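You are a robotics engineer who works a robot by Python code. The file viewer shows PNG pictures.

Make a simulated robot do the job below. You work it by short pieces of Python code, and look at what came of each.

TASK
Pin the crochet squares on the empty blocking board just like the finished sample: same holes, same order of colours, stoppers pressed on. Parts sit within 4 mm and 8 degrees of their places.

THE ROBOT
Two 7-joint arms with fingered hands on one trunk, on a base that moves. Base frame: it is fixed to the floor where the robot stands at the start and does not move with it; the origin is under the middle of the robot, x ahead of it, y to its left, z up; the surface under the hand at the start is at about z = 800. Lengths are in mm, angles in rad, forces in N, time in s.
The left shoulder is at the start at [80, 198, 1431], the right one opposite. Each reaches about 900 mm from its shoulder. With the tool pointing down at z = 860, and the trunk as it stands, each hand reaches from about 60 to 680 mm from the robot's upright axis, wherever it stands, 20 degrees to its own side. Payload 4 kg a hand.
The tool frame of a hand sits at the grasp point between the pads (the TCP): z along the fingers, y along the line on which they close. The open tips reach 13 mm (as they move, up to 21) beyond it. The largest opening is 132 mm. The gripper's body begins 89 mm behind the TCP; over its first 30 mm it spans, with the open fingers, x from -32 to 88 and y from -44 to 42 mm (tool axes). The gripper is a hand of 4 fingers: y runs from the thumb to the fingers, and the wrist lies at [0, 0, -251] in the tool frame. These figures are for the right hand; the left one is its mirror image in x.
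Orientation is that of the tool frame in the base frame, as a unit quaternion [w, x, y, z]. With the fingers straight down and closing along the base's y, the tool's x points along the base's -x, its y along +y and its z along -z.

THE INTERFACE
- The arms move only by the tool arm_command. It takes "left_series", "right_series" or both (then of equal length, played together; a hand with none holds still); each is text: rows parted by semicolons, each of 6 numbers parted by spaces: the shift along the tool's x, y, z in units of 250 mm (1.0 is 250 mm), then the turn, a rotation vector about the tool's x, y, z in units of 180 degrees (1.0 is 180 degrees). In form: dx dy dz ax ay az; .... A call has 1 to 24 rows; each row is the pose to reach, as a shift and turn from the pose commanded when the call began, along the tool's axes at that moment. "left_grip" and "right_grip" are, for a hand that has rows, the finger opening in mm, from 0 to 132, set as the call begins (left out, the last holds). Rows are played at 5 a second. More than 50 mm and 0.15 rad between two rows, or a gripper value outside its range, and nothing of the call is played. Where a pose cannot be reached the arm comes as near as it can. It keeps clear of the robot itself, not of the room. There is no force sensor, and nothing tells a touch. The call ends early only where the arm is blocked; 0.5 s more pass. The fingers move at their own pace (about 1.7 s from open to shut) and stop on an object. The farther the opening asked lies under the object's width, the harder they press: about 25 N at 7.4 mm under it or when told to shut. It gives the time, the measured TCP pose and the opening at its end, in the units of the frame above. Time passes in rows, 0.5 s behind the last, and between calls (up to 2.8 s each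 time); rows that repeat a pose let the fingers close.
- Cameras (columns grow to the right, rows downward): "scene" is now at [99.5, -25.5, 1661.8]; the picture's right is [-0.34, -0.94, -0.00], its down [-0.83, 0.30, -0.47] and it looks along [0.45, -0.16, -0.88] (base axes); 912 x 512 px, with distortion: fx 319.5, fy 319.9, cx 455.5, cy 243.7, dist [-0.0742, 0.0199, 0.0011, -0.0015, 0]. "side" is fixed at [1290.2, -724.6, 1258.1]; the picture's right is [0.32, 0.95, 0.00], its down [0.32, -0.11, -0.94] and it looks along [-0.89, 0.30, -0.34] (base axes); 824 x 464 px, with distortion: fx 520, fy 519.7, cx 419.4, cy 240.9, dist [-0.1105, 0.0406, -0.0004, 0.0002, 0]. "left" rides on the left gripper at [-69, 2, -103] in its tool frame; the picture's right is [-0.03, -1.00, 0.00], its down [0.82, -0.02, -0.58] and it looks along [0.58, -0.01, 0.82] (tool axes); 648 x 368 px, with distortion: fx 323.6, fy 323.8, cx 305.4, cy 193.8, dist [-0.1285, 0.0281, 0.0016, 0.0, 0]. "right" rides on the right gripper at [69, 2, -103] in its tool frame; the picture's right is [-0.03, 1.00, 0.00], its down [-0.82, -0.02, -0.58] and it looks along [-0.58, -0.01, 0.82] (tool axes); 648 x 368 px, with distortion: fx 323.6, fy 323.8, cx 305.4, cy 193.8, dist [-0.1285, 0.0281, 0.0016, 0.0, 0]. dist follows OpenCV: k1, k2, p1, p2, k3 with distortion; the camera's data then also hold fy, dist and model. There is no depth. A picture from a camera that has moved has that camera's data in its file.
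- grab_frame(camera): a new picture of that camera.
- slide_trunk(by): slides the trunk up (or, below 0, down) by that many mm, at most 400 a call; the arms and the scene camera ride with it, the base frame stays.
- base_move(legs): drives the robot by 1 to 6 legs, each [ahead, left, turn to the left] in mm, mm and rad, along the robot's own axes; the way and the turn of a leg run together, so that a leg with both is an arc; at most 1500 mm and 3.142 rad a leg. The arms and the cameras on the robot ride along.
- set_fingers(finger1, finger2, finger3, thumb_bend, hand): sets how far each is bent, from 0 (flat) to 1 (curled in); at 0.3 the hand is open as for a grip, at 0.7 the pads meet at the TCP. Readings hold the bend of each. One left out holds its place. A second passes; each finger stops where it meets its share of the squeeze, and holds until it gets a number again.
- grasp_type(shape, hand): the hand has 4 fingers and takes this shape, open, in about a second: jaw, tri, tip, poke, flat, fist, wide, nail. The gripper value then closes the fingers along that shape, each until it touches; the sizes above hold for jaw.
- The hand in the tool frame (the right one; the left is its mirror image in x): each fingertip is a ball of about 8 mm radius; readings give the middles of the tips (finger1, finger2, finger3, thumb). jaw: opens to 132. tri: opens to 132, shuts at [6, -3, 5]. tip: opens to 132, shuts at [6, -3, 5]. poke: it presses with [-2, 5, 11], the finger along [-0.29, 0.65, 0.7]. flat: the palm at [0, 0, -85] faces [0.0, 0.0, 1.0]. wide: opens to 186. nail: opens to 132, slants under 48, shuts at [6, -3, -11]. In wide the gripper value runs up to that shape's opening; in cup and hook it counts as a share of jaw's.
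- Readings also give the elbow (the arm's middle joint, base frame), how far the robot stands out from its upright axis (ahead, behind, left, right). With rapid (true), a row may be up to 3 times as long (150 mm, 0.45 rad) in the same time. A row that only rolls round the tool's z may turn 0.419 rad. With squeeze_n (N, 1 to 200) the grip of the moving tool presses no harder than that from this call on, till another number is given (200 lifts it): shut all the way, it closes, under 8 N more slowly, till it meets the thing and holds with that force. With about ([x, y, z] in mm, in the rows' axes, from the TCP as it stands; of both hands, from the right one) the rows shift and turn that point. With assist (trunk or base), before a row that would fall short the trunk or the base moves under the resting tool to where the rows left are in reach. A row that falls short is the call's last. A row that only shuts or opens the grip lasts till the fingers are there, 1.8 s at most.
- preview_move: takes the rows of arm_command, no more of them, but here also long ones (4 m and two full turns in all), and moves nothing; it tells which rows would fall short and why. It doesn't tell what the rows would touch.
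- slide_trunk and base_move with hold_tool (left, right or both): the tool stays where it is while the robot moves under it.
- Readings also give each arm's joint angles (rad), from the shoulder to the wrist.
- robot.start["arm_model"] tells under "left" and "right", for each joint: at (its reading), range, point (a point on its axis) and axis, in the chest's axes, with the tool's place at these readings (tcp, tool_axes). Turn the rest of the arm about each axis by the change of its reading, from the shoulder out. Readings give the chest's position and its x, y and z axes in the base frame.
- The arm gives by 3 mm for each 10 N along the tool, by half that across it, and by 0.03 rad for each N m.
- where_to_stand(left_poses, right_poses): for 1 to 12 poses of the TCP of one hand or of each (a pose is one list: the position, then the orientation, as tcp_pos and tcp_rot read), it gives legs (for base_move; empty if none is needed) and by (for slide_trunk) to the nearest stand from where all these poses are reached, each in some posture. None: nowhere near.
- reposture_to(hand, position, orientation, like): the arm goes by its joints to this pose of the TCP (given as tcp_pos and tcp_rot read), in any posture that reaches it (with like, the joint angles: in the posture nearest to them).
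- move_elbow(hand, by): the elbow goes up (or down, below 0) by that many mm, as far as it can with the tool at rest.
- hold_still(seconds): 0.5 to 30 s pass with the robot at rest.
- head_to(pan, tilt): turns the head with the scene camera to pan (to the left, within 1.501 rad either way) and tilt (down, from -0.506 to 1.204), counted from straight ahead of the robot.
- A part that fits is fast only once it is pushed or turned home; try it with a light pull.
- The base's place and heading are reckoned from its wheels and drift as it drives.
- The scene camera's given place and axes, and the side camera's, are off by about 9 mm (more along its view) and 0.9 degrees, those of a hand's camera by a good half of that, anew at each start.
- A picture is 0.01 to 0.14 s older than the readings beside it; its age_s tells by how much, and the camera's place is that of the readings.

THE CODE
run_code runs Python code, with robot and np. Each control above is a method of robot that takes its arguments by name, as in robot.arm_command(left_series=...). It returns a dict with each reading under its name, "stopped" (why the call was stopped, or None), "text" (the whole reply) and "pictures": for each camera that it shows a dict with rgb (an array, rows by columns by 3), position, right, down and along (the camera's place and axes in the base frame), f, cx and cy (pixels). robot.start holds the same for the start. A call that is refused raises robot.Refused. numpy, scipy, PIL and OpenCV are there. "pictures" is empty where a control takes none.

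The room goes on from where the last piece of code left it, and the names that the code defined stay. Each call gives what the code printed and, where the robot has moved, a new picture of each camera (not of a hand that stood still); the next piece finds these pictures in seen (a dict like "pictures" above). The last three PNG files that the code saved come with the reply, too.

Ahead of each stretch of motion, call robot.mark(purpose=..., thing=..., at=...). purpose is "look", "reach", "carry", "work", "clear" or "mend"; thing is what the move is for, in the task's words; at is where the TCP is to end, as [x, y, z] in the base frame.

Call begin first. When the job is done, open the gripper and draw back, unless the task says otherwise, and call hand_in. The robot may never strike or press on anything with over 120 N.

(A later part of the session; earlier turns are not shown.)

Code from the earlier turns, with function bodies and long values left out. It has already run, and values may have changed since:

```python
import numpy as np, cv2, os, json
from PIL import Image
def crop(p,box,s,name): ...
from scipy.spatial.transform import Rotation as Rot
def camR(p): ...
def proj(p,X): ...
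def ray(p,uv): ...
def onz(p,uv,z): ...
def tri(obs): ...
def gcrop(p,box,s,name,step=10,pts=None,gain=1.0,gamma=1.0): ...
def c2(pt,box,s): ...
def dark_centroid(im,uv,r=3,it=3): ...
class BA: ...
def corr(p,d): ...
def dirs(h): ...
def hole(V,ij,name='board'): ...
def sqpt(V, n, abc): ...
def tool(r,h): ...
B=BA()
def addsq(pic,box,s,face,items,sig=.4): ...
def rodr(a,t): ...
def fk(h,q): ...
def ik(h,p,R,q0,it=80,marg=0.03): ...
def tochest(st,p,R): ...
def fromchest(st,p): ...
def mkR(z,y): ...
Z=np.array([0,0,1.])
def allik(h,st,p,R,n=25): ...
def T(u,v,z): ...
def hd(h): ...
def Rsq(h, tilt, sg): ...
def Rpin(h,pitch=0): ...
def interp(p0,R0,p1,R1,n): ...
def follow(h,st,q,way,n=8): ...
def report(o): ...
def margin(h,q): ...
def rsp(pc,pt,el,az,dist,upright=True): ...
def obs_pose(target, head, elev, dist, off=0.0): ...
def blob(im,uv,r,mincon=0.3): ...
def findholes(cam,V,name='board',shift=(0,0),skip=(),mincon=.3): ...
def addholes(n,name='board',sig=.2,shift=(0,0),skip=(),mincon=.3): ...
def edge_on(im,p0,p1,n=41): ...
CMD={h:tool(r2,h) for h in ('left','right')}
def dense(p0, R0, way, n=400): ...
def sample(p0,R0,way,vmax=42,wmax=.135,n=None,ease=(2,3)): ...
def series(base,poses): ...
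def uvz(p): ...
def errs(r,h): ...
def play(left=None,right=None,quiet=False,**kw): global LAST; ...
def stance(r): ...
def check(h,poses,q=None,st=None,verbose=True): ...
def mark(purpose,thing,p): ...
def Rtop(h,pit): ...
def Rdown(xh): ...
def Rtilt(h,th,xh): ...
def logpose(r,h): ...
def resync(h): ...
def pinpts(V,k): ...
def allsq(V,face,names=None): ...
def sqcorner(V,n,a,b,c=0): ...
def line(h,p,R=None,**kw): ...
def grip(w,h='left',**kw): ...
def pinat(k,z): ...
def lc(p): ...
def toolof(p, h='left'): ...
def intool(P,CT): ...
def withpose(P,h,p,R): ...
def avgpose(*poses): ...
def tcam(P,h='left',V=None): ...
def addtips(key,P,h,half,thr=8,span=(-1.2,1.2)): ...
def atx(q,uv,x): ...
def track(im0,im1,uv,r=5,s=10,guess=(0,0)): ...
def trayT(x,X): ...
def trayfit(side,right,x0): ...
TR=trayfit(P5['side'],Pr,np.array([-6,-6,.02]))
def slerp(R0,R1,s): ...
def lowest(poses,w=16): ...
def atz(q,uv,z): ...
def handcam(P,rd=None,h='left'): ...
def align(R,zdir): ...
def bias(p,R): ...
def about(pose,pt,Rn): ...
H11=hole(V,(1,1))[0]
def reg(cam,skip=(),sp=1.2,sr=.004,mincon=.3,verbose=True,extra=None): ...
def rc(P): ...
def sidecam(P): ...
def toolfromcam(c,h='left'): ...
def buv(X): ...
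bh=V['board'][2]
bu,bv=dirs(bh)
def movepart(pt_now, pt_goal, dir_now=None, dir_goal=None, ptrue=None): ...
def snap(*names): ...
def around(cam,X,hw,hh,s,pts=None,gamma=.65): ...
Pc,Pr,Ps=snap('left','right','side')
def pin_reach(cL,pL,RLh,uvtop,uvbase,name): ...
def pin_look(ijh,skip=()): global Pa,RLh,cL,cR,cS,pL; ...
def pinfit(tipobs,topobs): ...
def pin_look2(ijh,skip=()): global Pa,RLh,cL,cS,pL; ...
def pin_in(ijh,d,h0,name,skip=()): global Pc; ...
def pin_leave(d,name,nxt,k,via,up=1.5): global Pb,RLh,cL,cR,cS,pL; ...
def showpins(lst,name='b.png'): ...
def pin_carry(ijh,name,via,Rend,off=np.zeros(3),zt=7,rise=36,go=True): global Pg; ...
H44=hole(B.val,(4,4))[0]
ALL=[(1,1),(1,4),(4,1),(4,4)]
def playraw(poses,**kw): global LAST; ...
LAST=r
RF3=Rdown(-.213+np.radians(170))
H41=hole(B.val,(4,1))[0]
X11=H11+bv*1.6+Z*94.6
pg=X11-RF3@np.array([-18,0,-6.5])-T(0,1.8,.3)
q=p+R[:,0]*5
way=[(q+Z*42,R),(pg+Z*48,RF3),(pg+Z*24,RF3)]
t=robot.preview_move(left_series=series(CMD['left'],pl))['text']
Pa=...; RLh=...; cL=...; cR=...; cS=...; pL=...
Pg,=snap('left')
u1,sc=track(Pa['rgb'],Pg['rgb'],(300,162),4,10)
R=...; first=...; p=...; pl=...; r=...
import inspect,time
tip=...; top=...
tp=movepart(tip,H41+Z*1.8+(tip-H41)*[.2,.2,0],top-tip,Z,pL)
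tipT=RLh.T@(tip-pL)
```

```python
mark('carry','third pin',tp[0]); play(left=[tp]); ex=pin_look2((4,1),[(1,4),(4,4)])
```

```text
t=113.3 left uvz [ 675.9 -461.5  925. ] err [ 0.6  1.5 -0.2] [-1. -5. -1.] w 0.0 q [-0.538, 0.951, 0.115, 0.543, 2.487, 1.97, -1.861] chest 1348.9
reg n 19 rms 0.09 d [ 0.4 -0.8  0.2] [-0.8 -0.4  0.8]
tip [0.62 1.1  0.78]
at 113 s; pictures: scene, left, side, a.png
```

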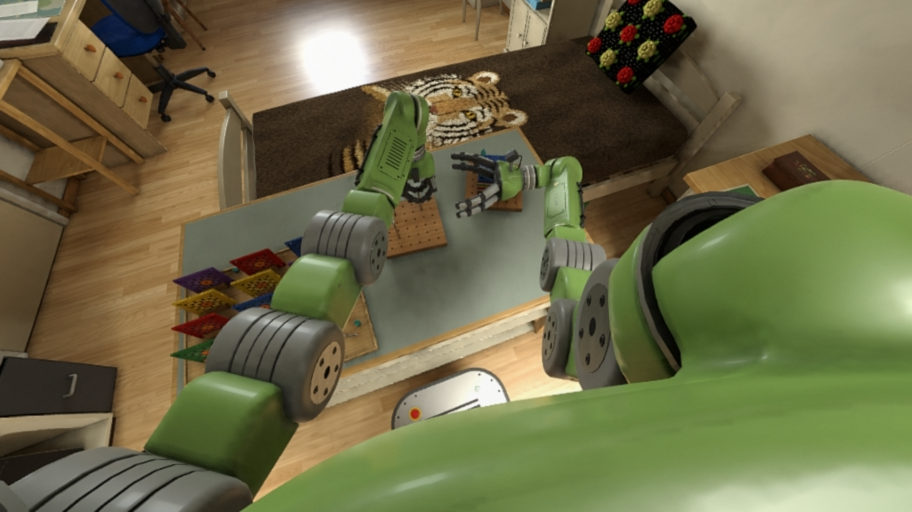

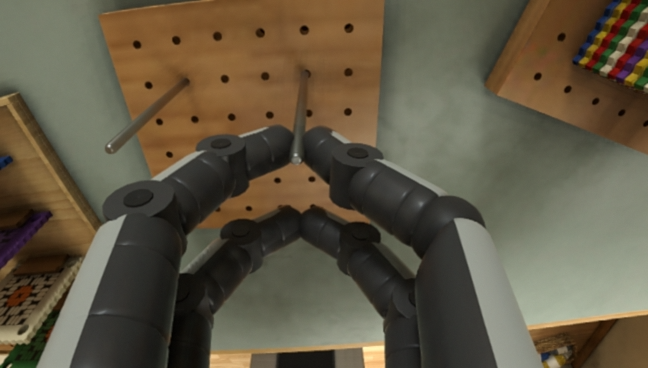

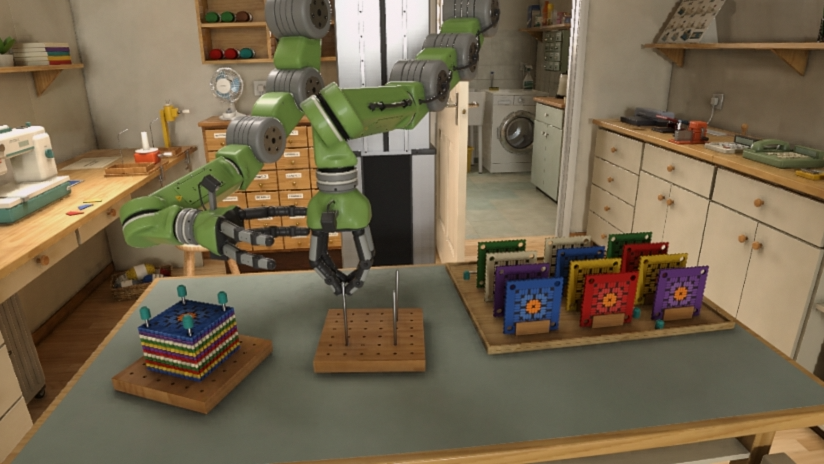

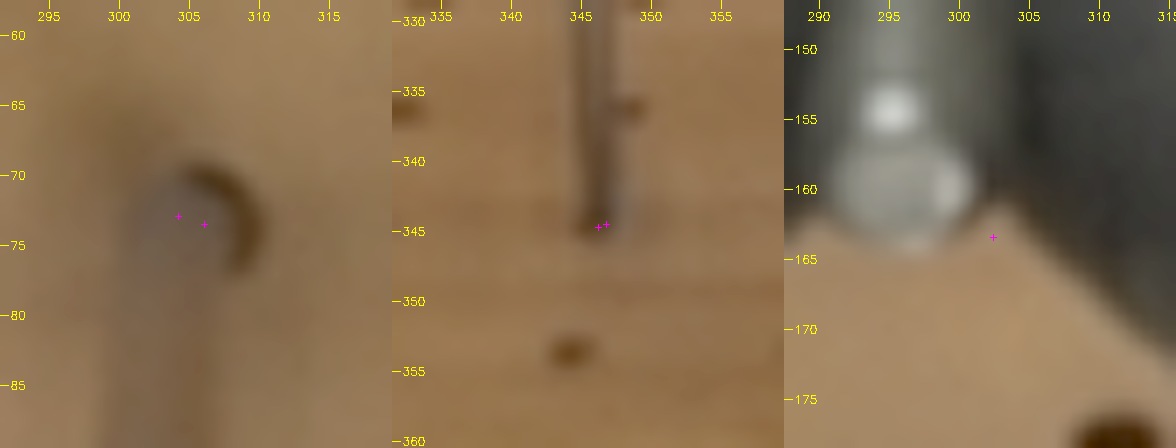

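```python
def pin_in(ijh,d,h0,name,skip=(),px=(296,160),deep=(9,13,15.5,16.5)):
    global Pc,cR,cL,pL,RLh,cS
    Hh=hole(B.val,ijh)[0]; p,R=CMD['left']; p=p+bu*d[0]+bv*d[1]
    mark('work',name,p-Z*(h0+deep[-1]))
    play(left=[(p-Z*dz,R) for dz in (0,h0,h0+2.5,h0+5)])
    Pb,=snap('left'); u1,sc=track(Pa['rgb'],Pb['rgb'],px,6,6); print('slid',u1-px,sc)
    if np.abs(u1-px).max()>1.8: return False
    play(left=[(p-Z*(h0+dz),R) for dz in deep])
    Pc,Pr,Ps=snap('left','right','side'); u1,sc=track(Pa['rgb'],Pc['rgb'],px,6,8); print('slid',u1-px,sc)
    cR=reg(rc(Pr),skip=list(skip)+[ijh]); cL=reg(lc(Pc),skip=list(skip)+[ijh]); cS=sidecam(Ps); pL,RLh=toolfromcam(cL); print('tip',buv(pL+RLh@tipT)-buv(Hh))
    Image.fromarray(np.hstack([around(c,Hh+Z*50,16,60,8,[Hh,Hh+Z*94.5]) for c in (cL,cR,cS)])).save('b.png')
    return True
print(pin_in((4,1),(-.6,-1.2),.8,'third pin',[(1,4),(4,4)]))
```

```text
t=114.5 left uvz [ 674.4 -463.9  920.1] err [-0.2  0.3  0.7] [-1. -3.  1.] w 0.0 q [-0.541, 0.967, 0.094, 0.531, 2.501, 1.944, -1.841] chest 1348.9
slid [ 0.14 -0.09] 0.9824136
t=115.4 left uvz [ 675.5 -464.   908.3] err [0.8 0.2 0.4] [-1. -3.  1.] w 0.0 q [-0.541, 0.986, 0.058, 0.513, 2.525, 1.895, -1.815] chest 1348.9
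slid [0.33 0.52] 0.98136514
reg n 26 rms 0.1 d [-0.1  1.1  1.9] [ 2.9 -2.8 -0.6]
reg n 17 rms 0.0875 d [ 0.2 -0.4 -0.1] [ 1.1 -0.3  1. ]
tip [ -0.81  -0.97 -15.37]
True
at 115 s; pictures: scene, left, side, b.png
```

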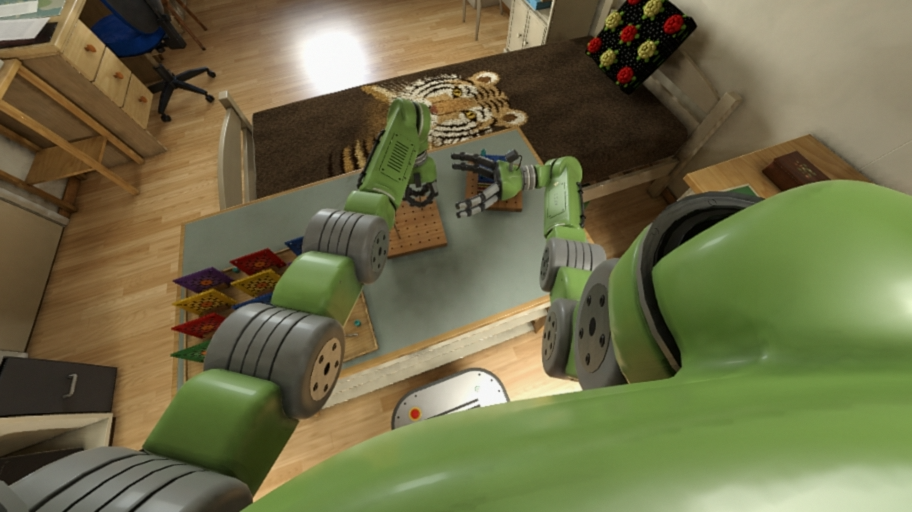

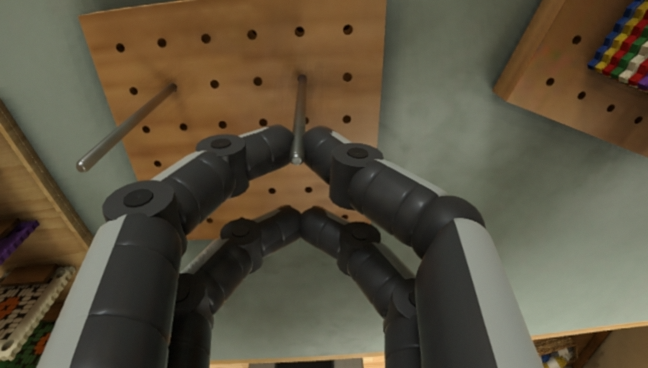

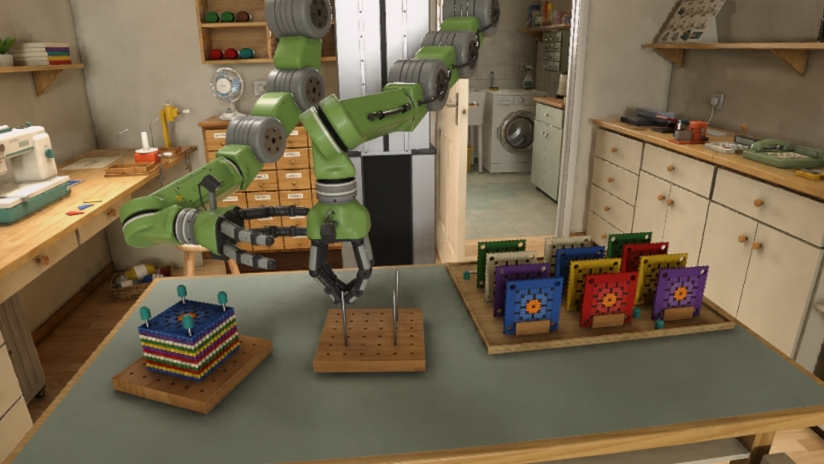

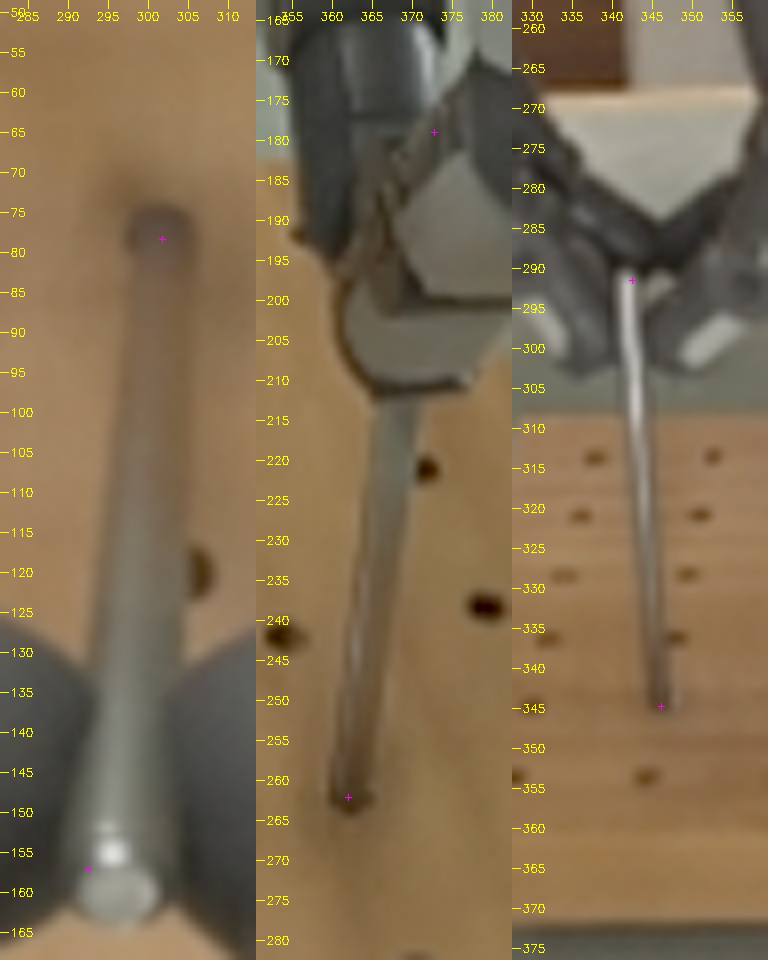

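```python
tp_=atz(cL,(296.3,160.5),H41[2]+94.6); print(buv(tp_)-buv(H41))
d=np.array([-.5,1.8])-(buv(tp_)-buv(H41))[:2]; print(d)
p,R=CMD['left']; p=p+bu*d[0]+bv*d[1]
mark('work','third pin',p); play(left=[(p,R)])
mark('clear','third pin',p+Z*25); play(left=[(p,R),(p,R),(p+Z*4,R),(p+Z*14,R),(p+Z*28,R)],left_grip=24)
Pa,Pr,Ps=snap('left','right','side'); cR=reg(rc(Pr),skip=ALL[:0]+[(1,4),(4,4),(4,1)]) if isinstance(ALL,list) else None; cS=sidecam(Ps); cL=reg(lc(Pa),skip=[(1,4),(4,4),(4,1)])
Image.fromarray(np.vstack([np.hstack([around(c,hole(B.val,q)[0]+Z*94.5,12,12,12,[hole(B.val,q)[0]+Z*94.5]) for q in [(1,4),(4,4),(4,1)]]) for c in (cR,cS,cL)])).save('b.png')
```

```text
[-1.24 -1.16 94.6 ]
[0.74 2.96]
t=116.1 left uvz [ 676.6 -460.4  909.4] err [1.  1.  1.5] [-1. -5. -1.] w 0.0 q [-0.536, 0.986, 0.056, 0.511, 2.527, 1.892, -1.82] chest 1349.0
t=118.6 left uvz [ 674.6 -459.4  935.5] err [-1.1  1.9 -0.4] [-1. -7. -1.] w 25.8 q [-0.534, 0.925, 0.162, 0.562, 2.456, 2.028, -1.894] chest 1348.9
reg n 29 rms 0.12 d [0.1 0.9 2. ] [ 3.6 -1.9 -0.6]
reg n 23 rms 0.105 d [-0.6 -0.1 -0.7] [ 0.5 -1.5  1.7]
at 119 s; pictures: scene, left, side, b.png
```

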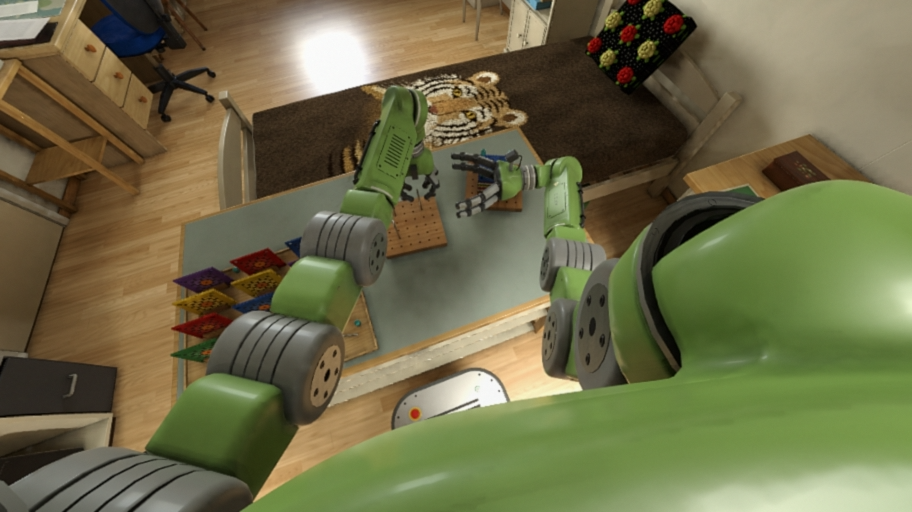

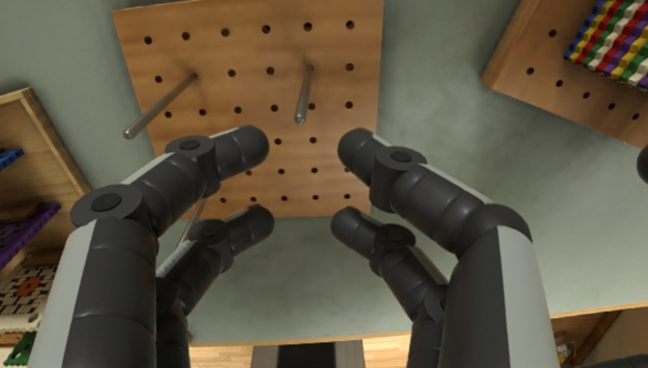

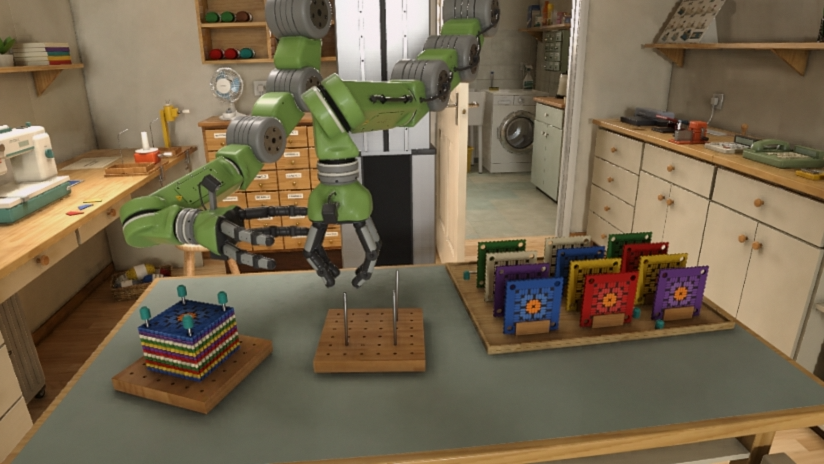

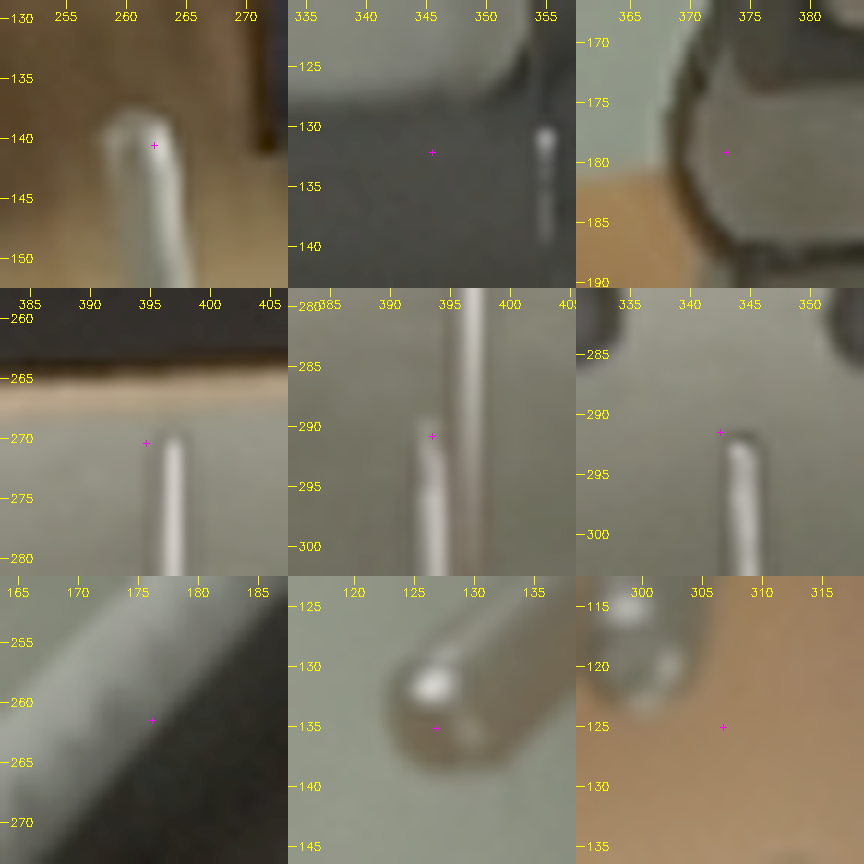

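```python
print('41',buv(atz(cL,(300.0,119.8),H41[2]+94.4))-buv(H41), buv(tri([(cL,(300.0,119.8)),(cS,(344.2,292.3))])[0])-buv(H41) if False else '')
print('44',buv(atz(cL,(127.8,134.8),H44[2]+94.4))-buv(H44))
Psc,=snap('scene')
print(Psc.keys())
gcrop(Psc,(320,280,400,370),10,'a.png',10,gamma=.7);
gcrop(Ps,(430,250,560,330),8,'b.png',10,gamma=.7);
```

```text
41 [ 2.37  2.6  94.4 ] 
44 [ 0.13 -0.46 94.4 ]
dict_keys(['position', 'right', 'down', 'along', 'f', 'cx', 'cy', 'fy', 'dist', 'model', 'age_s', 'rgb'])
at 119 s; pictures: a.png, b.png
```

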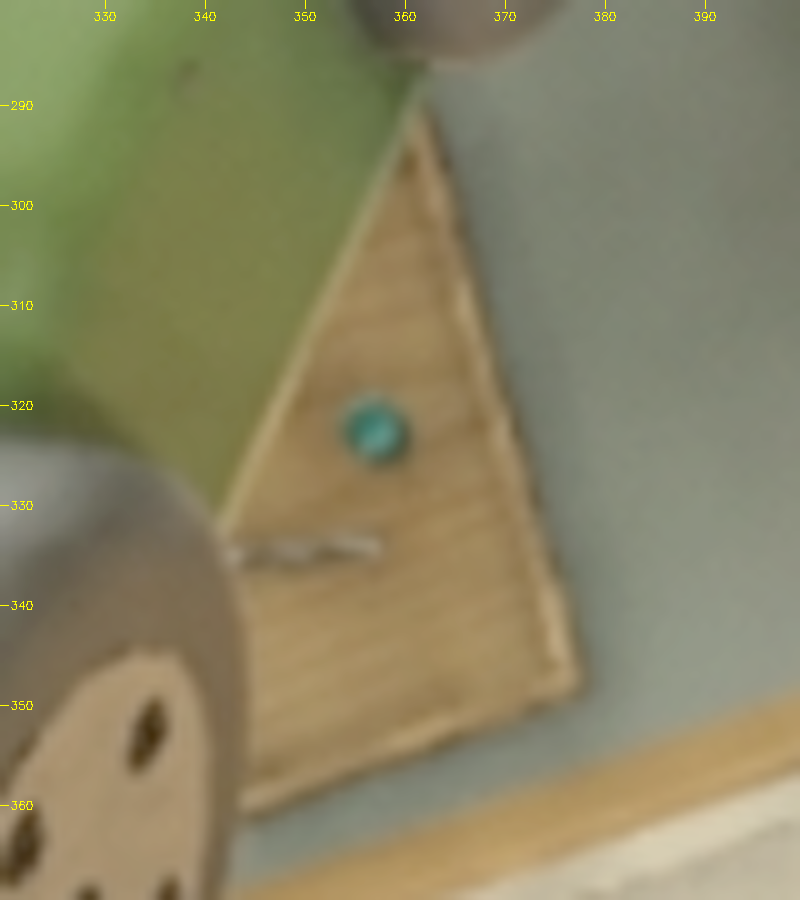

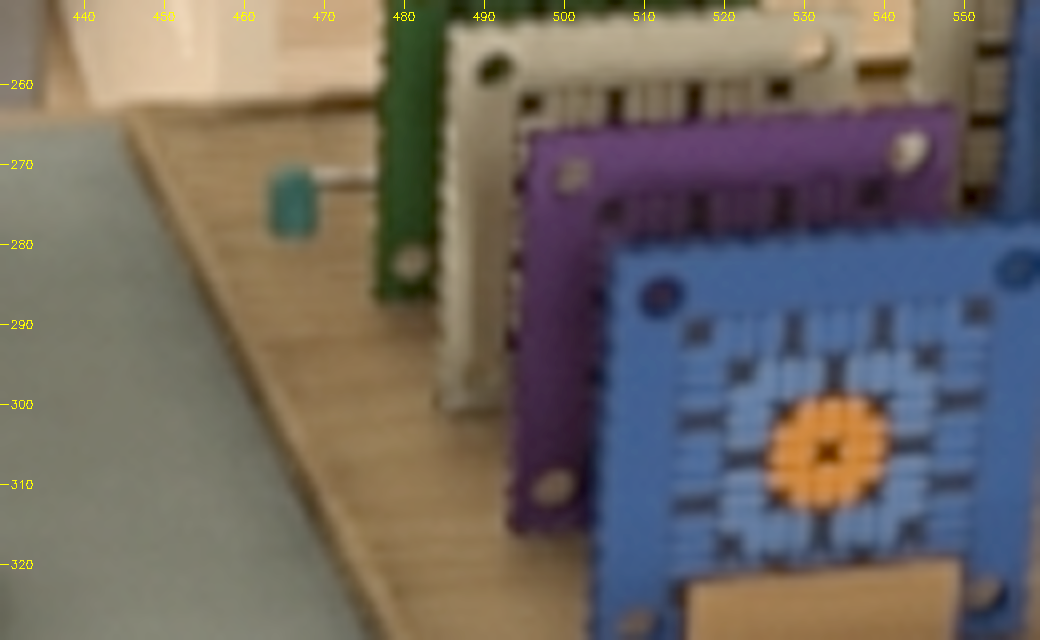

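```python
print([j['range'] for j in robot.start['arm_model']['left']['joints']] if 'joints' in robot.start['arm_model']['left'] else robot.start['arm_model']['left'])
print(LAST['text'])
print(uvz(CMD['left'][1].T).round(2) if False else [uvz(CMD['left'][1][:,k]).round(2) for k in range(3)])
```

```text
{'at': [-0.3735, 0.39863, 0.21101, 1.42052, 1.95163, 2.74662, -2.38709], 'range': [[-1.8675, 1.8675], [-1.15192, 2.16421], [-0.45379, 1.65806], [0.03491, 2.56563], [-2.86234, 2.86234], [-2.86234, 2.86234], [-3.00197, 3.00197]], 'point': [[77.3, 198.6, 100.2], [77.5, 198.5, 0.1], [138.5, 174.6, -154.5], [255.7, 128.7, -271.3], [352.0, 90.9, -260.1], [525.0, 23.2, -167.8], [525.3, 23.1, -237.8]], 'axis': [[-0.0018, 0.0007, 1.0], [-0.3648, -0.9311, 0.0], [-0.3648, -0.9311, 0.0], [-0.3648, -0.9311, 0.0], [-0.8337, 0.3267, -0.4451], [-0.6328, 0.5936, 0.4972], [-0.0032, 0.0015, 1.0]], 'slides': [False, False, False, False, False, False, False], 'tcp': [525.8, 22.8, -419.1], 'tool_axes': [[-1.0, -0.0004, -0.0032], [-0.0004, 1.0, -0.0015], [0.0032, -0.0015, -1.0]]}
time: 118.6
left_tcp_pos: [562.2, -591.6, 935.5]
left_tcp_rot: [0.001, 0.193, 0.981, 0.005]
left_gripper_width: 25.8
left_shape: jaw
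left_bend: [0.63, 0.63, 0.63, 0.62]
left_fingertips: [[-18.2, 20.7, 5.3], [18.7, 20.2, 4.4], [18.5, -20.1, 4.9], [-17.4, -19.0, 4.9]]
left_joint angles: [-0.534, 0.925, 0.162, 0.562, 2.456, 2.028, -1.894]
left_elbow: [335.3, -383.5, 1202.5]
right_tcp_pos: [491.9, -671.9, 986.6]
right_tcp_rot: [-0.356, 0.62, 0.373, 0.592]
right_gripper_width: 131.8
right_shape: jaw
right_bend: [0.3, 0.3, 0.3, 0.3]
right_fingertips: [[18.1, 74.2, 5.3], [-18.4, 74.7, 4.8], [-16.9, -73.5, 4.9], [17.3, -73.5, 4.7]]
right_joint angles: [0.552, 0.185, 0.621, 0.574, 2.318, -2.313, 0.634]
right_elbow: [160.8, -689.5, 1094.8]
left joints allow a turn about the tool's z of: [1.222, -4.887]
trunk travel left (down, up): [-759.0, 81.0]
robot x, y, heading: [-5.9, -358.3, -0.209]
stands out: [700.0, 275.0, 289.0, 502.0]
chest position: [-3.0, -359.7, 1348.9]
chest axes: [[0.9782, -0.2078, -0.0028], [0.2078, 0.9782, 0.0015], [0.0024, -0.0021, 1.0]]
head pan, tilt: [-0.351, 1.075]
[array([-0.98,  0.17,  0.01]), array([0.17, 0.98, 0.01]), array([-0.  ,  0.01, -1.  ])]
at 119 s; pictures: none, as the robot has not moved
```

```python
ph=np.arctan2(-108,-28)-.213  # heading of tool x: along the pin, to the right
RPk=Rdown(ph)
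p0,R0=CMD['left']
hov=T(412,-150,935)
way=[(T(640,-400,965),slerp(R0,RPk,.15)),(T(470,-220,960),slerp(R0,RPk,.8)),(hov,RPk)]
ps=sample(p0,R0,way); print(len(ps))
o=check('left',ps)
print(robot.preview_move(left_series=series(CMD['left'],ps))['text'][:500])
o2=check('left',[(T(420,-145,z),RPk) for z in (900,860,815)],q=o[-1][2])
Rins=Rpin(bh); pins=H11+Z*70-bu*(-11)
ps2=sample(T(420,-145,815),RPk,[(T(420,-145,900),RPk),(T(450,-300,930),slerp(RPk,Rins,.5)),(pins+Z*20-bu*40,Rins),(pins,Rins)])
o3=check('left',ps2+[(pins-Z*20,Rins)],q=o2[-1][2])
```

```text
13
[ 666. -445.  943.] e 0.0 dq0.10 [-0.52  0.83  0.25  0.63  2.4   2.13 -1.9 ] el [ 400. -296. 1189.] wr [ 667. -448. 1194.]
[ 644. -414.  953.] e 0.0 dq0.23 [-0.49  0.6   0.45  0.79  2.27  2.34 -1.94] el [ 377. -274. 1158.] wr [ 645. -416. 1204.]
[ 622. -385.  958.] e 0.0 dq0.18 [-0.46  0.42  0.6   0.9   2.15  2.5  -1.95] el [ 355. -255. 1139.] wr [ 623. -387. 1210.]
[ 599. -359.  961.] e 0.0 dq0.16 [-0.44  0.25  0.74  0.99  2.05  2.63 -1.95] el [ 333. -237. 1125.] wr [ 601. -360. 1213.]
[ 577. -334.  963.] e 0.0 dq0.15 [-0.41  0.1   0.85  1.06  1.96  2.73 -1.94] el [ 310. -221. 1115.] wr [ 578. -335. 1214.]
[ 555. -309.  962.] e 0.0 dq0.15 [-0.37 -0.04  0.96  1.12  1.89  2.81 -1.91] el [ 287. -206. 1108.] wr [ 556. -311. 1214.]
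[ 532. -285.  961.] e 0.0 dq0.16 [-0.34 -0.2   1.07  1.17  1.87  2.83 -1.84] el [ 261. -192. 1105.] wr [ 533. -286. 1213.]
[ 509. -261.  959.] e 0.0 dq0.15 [-0.3  -0.35  1.16  1.23  1.87  2.83 -1.75] el [ 235. -179. 1102.] wr [ 510. -261. 1211.]
[ 486. -235.  956.] e 0.0 dq0.14 [-0.24 -0.49  1.21  1.32  1.87  2.83 -1.67] el [ 207. -167. 1099.] wr [ 486. -235. 1207.]
[ 462. -208.  951.] e 0.0 dq0.12 [-0.18 -0.6   1.21  1.44  1.87  2.83 -1.61] el [ 179. -158. 1093.] wr [ 462. -208. 1202.]
[ 437. -180.  944.] e 0.0 dq0.13 [-0.1  -0.69  1.17  1.57  1.88  2.83 -1.55] el [ 151. -153. 1087.] wr [ 437. -180. 1196.]
[ 420. -160.  938.] e 0.0 dq0.09 [-0.03 -0.73  1.12  1.66  1.89  2.81 -1.52] el [ 133. -152. 1082.] wr [ 420. -160. 1190.]
[ 412. -150.  935.] e 0.0 dq0.04 [ 0.01 -0.75  1.09  1.71  1.9   2.8  -1.5 ] el [ 124. -153. 1079.] wr [ 412. -150. 1186.]
every row is in reach
left fingertips at the last pose, as now bent (base frame): [[360.0, -207.0, 930.0], [345.0, -239.0, 930.0], [380.0, -257.0, 930.0], [397.0, -225.0, 930.0]]
[ 420. -145.  900.] e 0.0 dq0.25 [ 0.02 -0.6   0.84  1.77  2.01  2.68 -1.41] el [ 128. -153. 1056.] wr [ 420. -145. 1151.]
[ 420. -145.  860.] e 0.0 dq0.24 [ 0.02 -0.5   0.6   1.83  2.16  2.5  -1.27] el [ 122. -154. 1038.] wr [ 420. -145. 1111.]
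[ 420. -145.  815.] e 0.1 dq0.21 [ 0.03 -0.42  0.41  1.82  2.31  2.29 -1.11] el [ 115. -154. 1028.] wr [ 420. -145. 1066.]
[ 420. -146.  835.] e 0.0 dq0.09 [ 0.02 -0.45  0.47  1.85  2.24  2.38 -1.18] el [ 117. -154. 1030.] wr [ 419. -147. 1087.]
[ 423. -159.  874.] e 0.0 dq0.12 [-0.07 -0.51  0.57  1.92  2.12  2.48 -1.23] el [ 114. -151. 1037.] wr [ 407. -169. 1125.]
[ 427. -179.  897.] e 0.0 dq0.15 [-0.21 -0.54  0.58  2.    2.06  2.45 -1.16] el [ 105. -144. 1039.] wr [ 388. -203. 1144.]
[ 431. -200.  908.] e 0.0 dq0.15 [-0.36 -0.55  0.54  2.07  2.02  2.36 -1.06] el [  99. -134. 1038.] wr [ 367. -235. 1149.]
[ 434. -220.  914.] e 0.0 dq0.15 [-0.52 -0.55  0.5   2.1   1.98  2.27 -0.95] el [  97. -123. 1036.] wr [ 347. -264. 1146.]
[ 439. -240.  918.] e 0.0 dq0.15 [-0.67 -0.54  0.46  2.1   1.91  2.19 -0.85] el [  99. -113. 1035.] wr [ 327. -292. 1137.]
[ 445. -260.  921.] e 0.0 dq0.13 [-0.8  -0.52  0.43  2.08  1.84  2.11 -0.77] el [ 105. -108. 1033.] wr [ 310. -316. 1125.]
[ 454. -280.  923.] e 0.0 dq0.11 [-0.9  -0.49  0.4   2.04  1.77  2.03 -0.7 ] el [ 112. -106. 1030.] wr [ 297. -339. 1110.]
[ 464. -301.  924.] e 0.0 dq0.09 [-0.98 -0.46  0.36  1.99  1.71  1.95 -0.64] el [ 120. -109. 1028.] wr [ 287. -358. 1092.]
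[ 476. -321.  924.] e 0.0 dq0.10 [-1.04 -0.41  0.33  1.93  1.66  1.85 -0.59] el [ 126. -114. 1025.] wr [ 281. -375. 1072.]
[ 490. -341.  923.] e 0.0 dq0.11 [-1.07 -0.36  0.29  1.85  1.61  1.74 -0.53] el [ 132. -121. 1022.] wr [ 278. -389. 1050.]
[ 506. -361.  922.] e 0.0 dq0.13 [-1.09 -0.31  0.24  1.77  1.57  1.61 -0.46] el [ 137. -130. 1019.] wr [ 281. -401. 1025.]
[ 524. -381.  919.] e 0.0 dq0.14 [-1.08 -0.25  0.2   1.69  1.51  1.47 -0.39] el [ 142. -140. 1017.] wr [ 287. -410. 1000.]
[ 543. -401.  916.] e 0.0 dq0.14 [-1.06 -0.19  0.15  1.59  1.44  1.33 -0.3 ] el [ 149. -152. 1015.] wr [ 298. -417.  974.]
[ 564. -421.  912.] e 0.1 dq0.14 [-1.02 -0.11  0.1   1.47  1.34  1.19 -0.18] el [ 158. -167. 1014.] wr [ 315. -422.  946.]
[ 592. -442.  904.] e 0.0 dq0.17 [-0.96  0.01  0.03  1.32  1.18  1.05 -0.01] el [ 175. -189. 1015.] wr [ 342. -427.  916.]
[ 616. -454.  896.] e 0.0 dq0.14 [-0.91  0.11 -0.02  1.19  1.05  0.99  0.12] el [ 192. -207. 1018.] wr [ 366. -430.  898.]
[ 628. -457.  890.] e 0.0 dq0.06 [-0.89  0.16 -0.04  1.13  1.01  0.97  0.18] el [ 201. -216. 1021.] wr [ 378. -431.  890.]
[ 628. -457.  870.] e 0.0 dq0.10 [-0.89  0.21 -0.08  1.03  0.93  1.    0.28] el [ 209. -225. 1024.] wr [ 378. -431.  870.]
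at 119 s; pictures: scene, side
```

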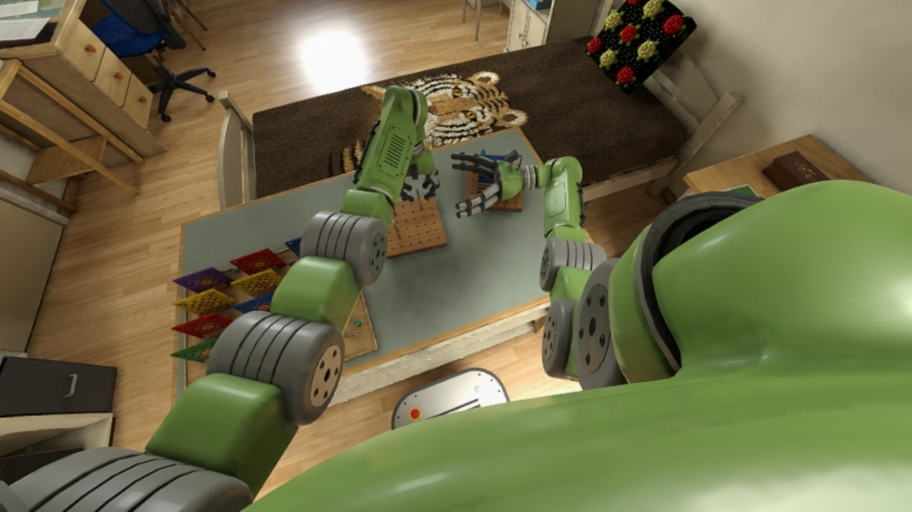

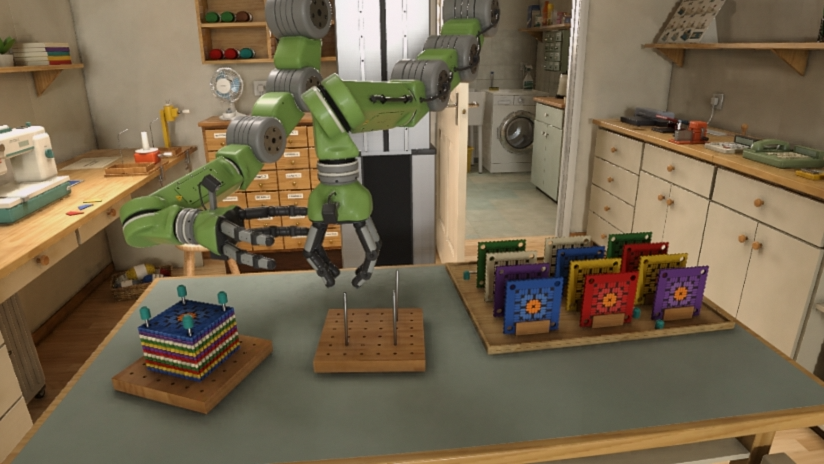

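```python
def tiltx(R,a): return R@Rot.from_rotvec([a,0,0]).as_matrix()
RPt=tiltx(RPk,np.radians(10)); print(uvz(RPt[:,2]))
if uvz(RPt[:,2])[0]<0: RPt=tiltx(RPk,-np.radians(10))
print(uvz(RPt[:,2]))
hov=T(402,-140,925)
way=[(T(640,-400,962),slerp(R0,RPt,.15)),(T(470,-220,950),slerp(R0,RPt,.8)),(hov,RPt)]
ps=sample(p0,R0,way); 
print(robot.preview_move(left_series=series(CMD['left'],ps))['text'][:100])
mark('mend','dropped pin',hov); play(left=ps)
r=robot.grasp_type(shape='nail',hand='left'); LAST=r; print(r['left_fingertips'],r['left_bend'],r['left_gripper_width'])
```

```text
[ 0.17 -0.04 -0.98]
[ 0.17 -0.04 -0.98]
every row is in reach
left fingertips at the last pose, as now bent (base frame): [[353.0, -196.0, 9
t=122.4 left uvz [ 401.2 -137.9  923.7] err [-0.8  2.1 -1.3] [-3.  1. -1.] w 25.9 q [0.127, -0.672, 0.649, 2.117, 2.225, 2.508, -1.344] chest 1351.0
[[-17.3, 73.2, 6.0], [17.9, 73.2, 5.7], [18.5, -72.5, 5.3], [-17.9, -73.2, 5.8]] [0.31, 0.3, 0.31, 0.33] 123.2
at 123 s; pictures: scene, left, side
```

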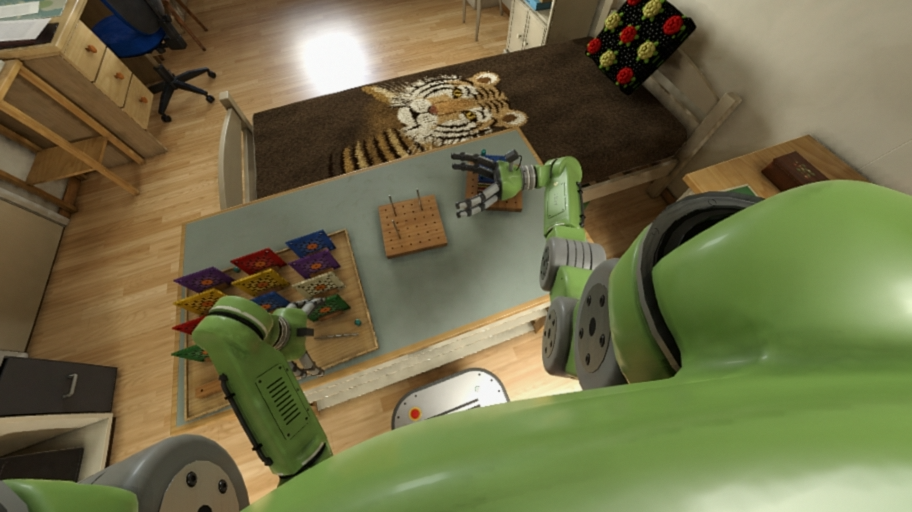

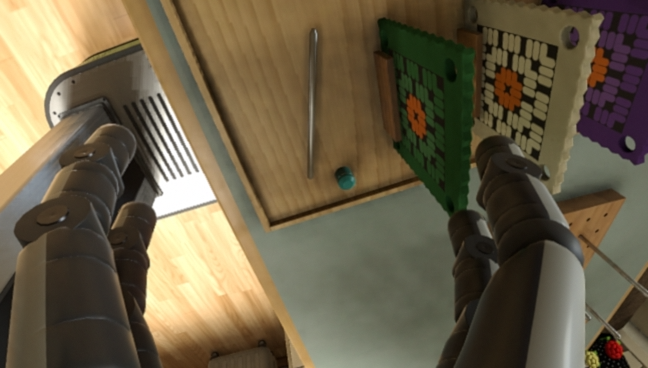

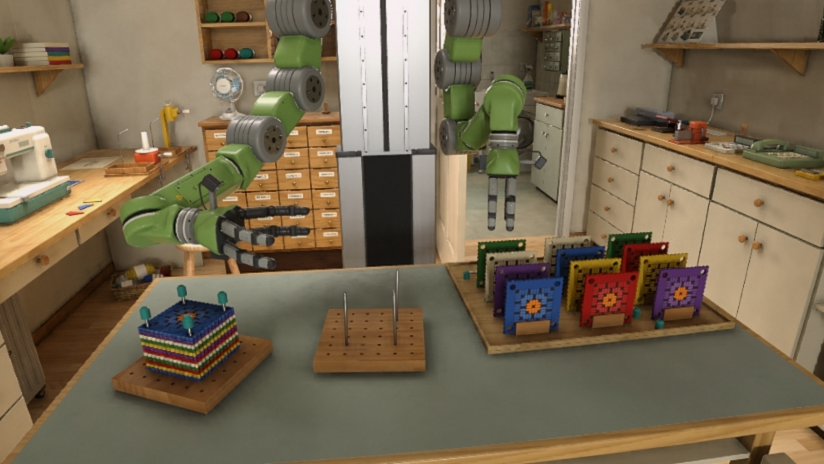

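```python
Pa,Ps,Psc=snap('left','side','scene'); cL,pL,RLh=handcam(Pa,LAST)
a=gcrop(cL,(300,18,330,48),14,None,5,gamma=.7); b=gcrop(cL,(296,160,326,190),14,None,5,gamma=.7); c=gcrop(cL,(330,162,360,192),14,None,5,gamma=.7)
Image.fromarray(np.hstack([a,b,c])).save('a.png')
pts=[]
for n in ('00','01','02'):
    for a_,b_ in ((1,1),(-1,1),(1,-1),(-1,-1)):
        pts.append(trayT(TR,sqcorner(B.val,n,a_,b_).reshape(3)))
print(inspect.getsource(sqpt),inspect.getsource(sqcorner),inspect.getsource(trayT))
print(uvz(np.array(pts).T).T.round(1) if False else [uvz(p).round(1) for p in pts[:4]])
hs=[trayT(TR,x) for n in ('00','01','02') for x in sqpt(B.val,'sq'+n,[(39,39,-1),(-39,39,-1),(0,0,-1)])]
gcrop(cL,(360,0,648,230),4,'b.png',20,gamma=.7,pts=proj(cL,np.array(pts)));
```

```text
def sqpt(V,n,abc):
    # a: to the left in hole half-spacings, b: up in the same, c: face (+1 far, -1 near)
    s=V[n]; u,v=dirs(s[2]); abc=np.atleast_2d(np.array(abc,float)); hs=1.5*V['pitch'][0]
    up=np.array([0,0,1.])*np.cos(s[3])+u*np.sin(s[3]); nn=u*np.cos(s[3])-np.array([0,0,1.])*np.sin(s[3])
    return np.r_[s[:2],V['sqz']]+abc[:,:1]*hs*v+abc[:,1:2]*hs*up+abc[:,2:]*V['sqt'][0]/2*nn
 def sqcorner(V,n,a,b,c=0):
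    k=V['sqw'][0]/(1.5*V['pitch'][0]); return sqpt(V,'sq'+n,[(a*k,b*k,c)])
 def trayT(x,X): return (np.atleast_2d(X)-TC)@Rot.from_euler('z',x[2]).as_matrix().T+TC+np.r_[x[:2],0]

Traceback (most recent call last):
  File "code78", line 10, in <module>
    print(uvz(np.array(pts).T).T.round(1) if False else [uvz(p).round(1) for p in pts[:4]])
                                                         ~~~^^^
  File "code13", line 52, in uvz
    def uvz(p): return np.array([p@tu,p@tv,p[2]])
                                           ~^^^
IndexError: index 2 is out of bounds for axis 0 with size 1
at 123 s; pictures: a.png
```

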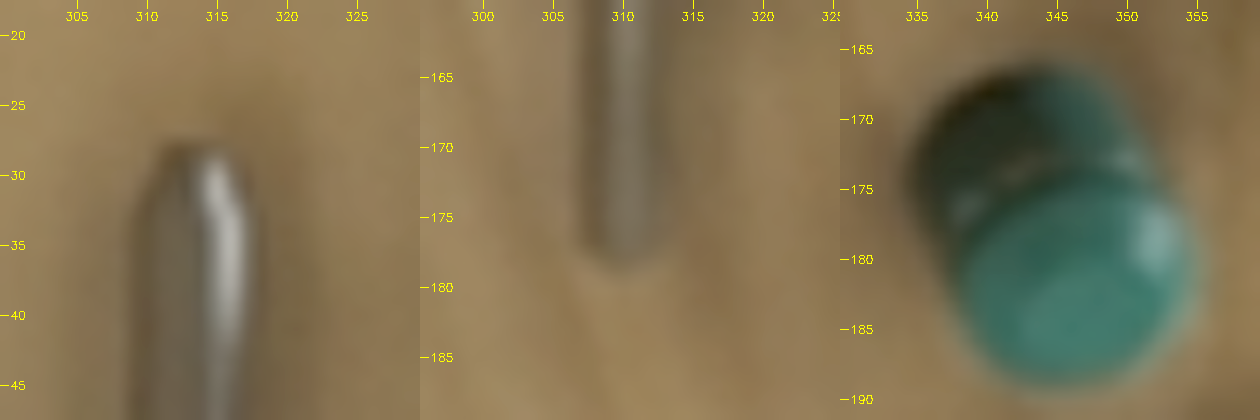

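```python
pts=np.vstack(pts); print([uvz(p).round(1) for p in pts[:4]])
gcrop(cL,(360,0,648,230),4,'b.png',20,gamma=.7,pts=proj(cL,pts));
for zf in (805,806,807,808,809):
    e1=atz(cL,(313.3,28.0),zf+2.25); e2=atz(cL,(309.9,178.2),zf+2.25); print(zf,uvz(e1).round(1),uvz(e2).round(1),np.linalg.norm(e1-e2).round(1))
print('stopper',uvz(atz(cL,(346.8,184),806+16)),uvz(atz(cL,(342,173.5),806)))
print(tri([(cL,(346.8,184)),(sidecam(Ps),(466.2,271))]))
```

```text
[array([ 478.9, -105.8,  903.7]), array([ 482.7, -202.7,  903.7]), array([ 477.7, -105.8,  806.7]), array([ 481.6, -202.8,  806.7])]
805 [ 435.3 -101.2  807.2] [ 408.2 -209.7  807.2] 111.8
806 [ 435.1 -101.1  808.2] [ 408.2 -209.   808.2] 111.3
807 [ 435.  -100.9  809.2] [ 408.2 -208.3  809.2] 110.7
808 [ 434.8 -100.7  810.2] [ 408.2 -207.7  810.2] 110.2
809 [ 434.7 -100.5  811.2] [ 408.1 -207.   811.2] 109.7
stopper [ 434.32 -214.52  822.  ] [ 434.58 -214.88  806.  ]
(array([ 379.43, -301.49,  821.32]), [array([ 0.1, -0.6]), array([-0.2, -0.1])])
at 123 s; pictures: b.png
```

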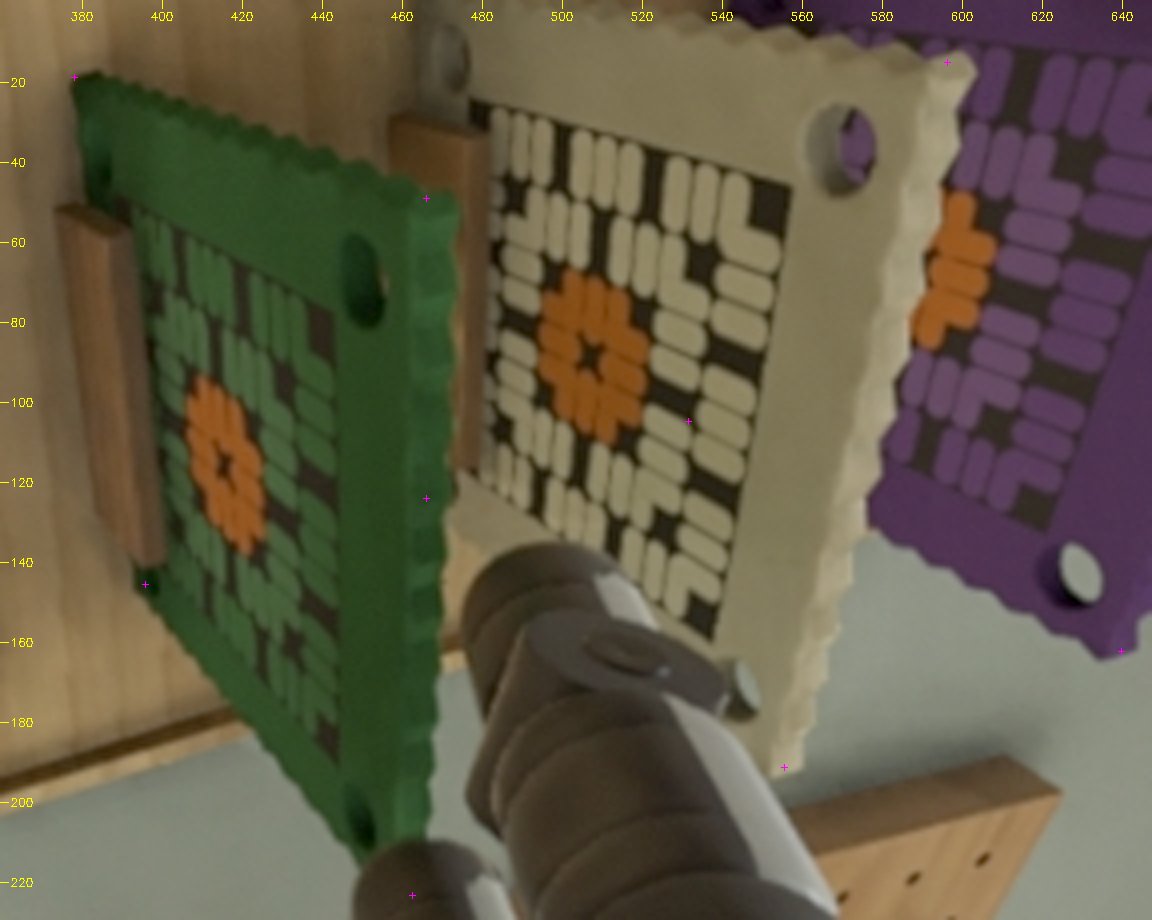

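```python
E1=T(435.1,-101.3,808.3); E2=T(408.3,-208.3,808.3); pd=(E2-E1)/np.linalg.norm(E2-E1)
RPk=Rdown(np.arctan2(pd[1],pd[0])); RPt=tiltx(RPk,np.radians(10)); 
if uvz(RPt[:,2])[0]<0: RPt=tiltx(RPk,-np.radians(10))
G=E1+pd*30
p=G+pd*18-RPt[:,2]*115-T(0,2,0)
mark('mend','dropped pin',p); r=play(left=[(p,RPt)],left_grip=15)
print(r['left_fingertips'],r['left_bend'],r['left_gripper_width'])
```

```text
t=124.1 left uvz [ 404.7 -144.2  920.1] err [ 0.7  0.8 -1.5] [-3.  0. -3.] w 106.7 q [0.093, -0.654, 0.63, 2.115, 2.225, 2.496, -1.297] chest 1351.0
[[-18.4, 57.5, 4.8], [18.6, 58.5, 5.2], [18.5, -57.3, 4.5], [-18.1, -58.0, 4.8]] [0.4, 0.4, 0.4, 0.36] 106.7
at 124 s; pictures: scene, left, side
```

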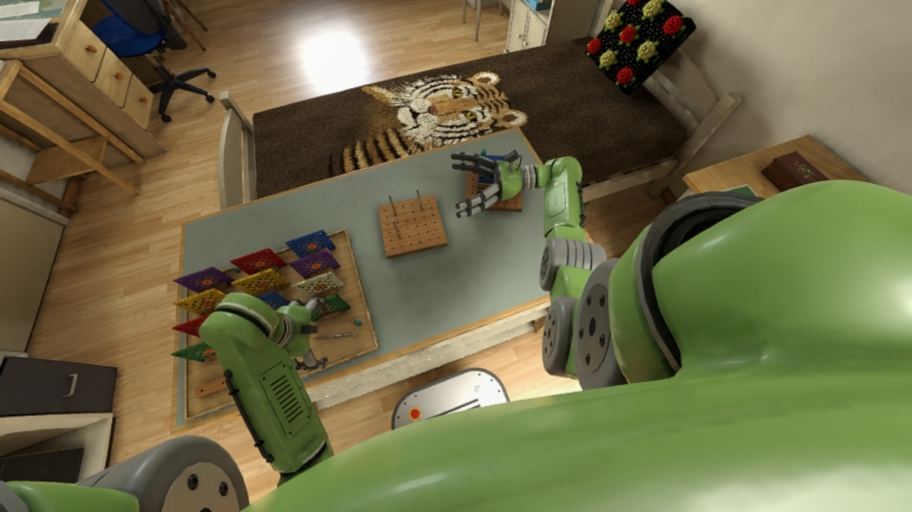

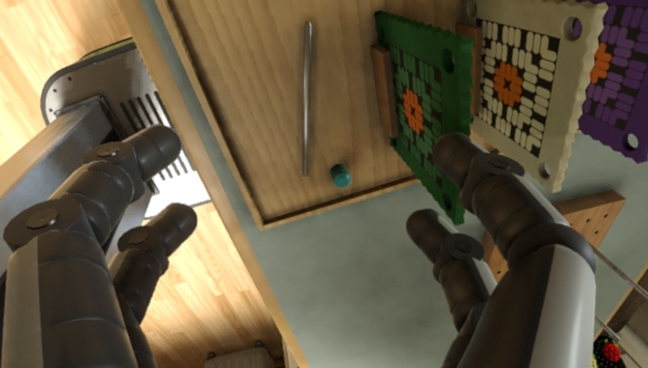

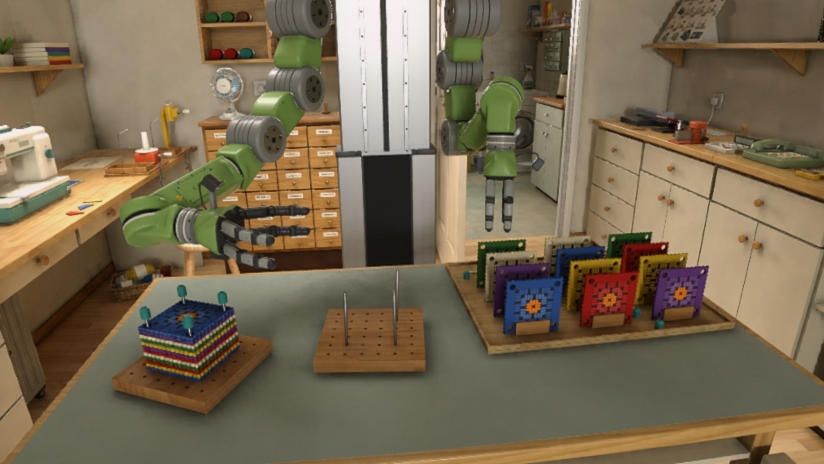

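```python
r=robot.grab_frame(camera='left'); print(r['text'][:600])
if r.get('left_gripper_width',100)>18:
    r=grip(15,squeeze_n=30); print(r['left_fingertips'],r['left_bend'],r['left_gripper_width'])
```

```text
taken
t=126.2 left uvz [ 404.5 -144.1  920.1] err [ 0.4  0.9 -1.5] [-4.  1. -2.] w 14.9 q [0.094, -0.656, 0.63, 2.115, 2.227, 2.494, -1.297] chest 1351.0
[[-17.7, 15.3, -11.3], [18.2, 14.7, -10.6], [17.8, -14.6, -11.6], [-17.8, -15.9, -11.1]] [0.72, 0.71, 0.72, 0.55] 14.9
at 126 s; pictures: scene, left, side
```

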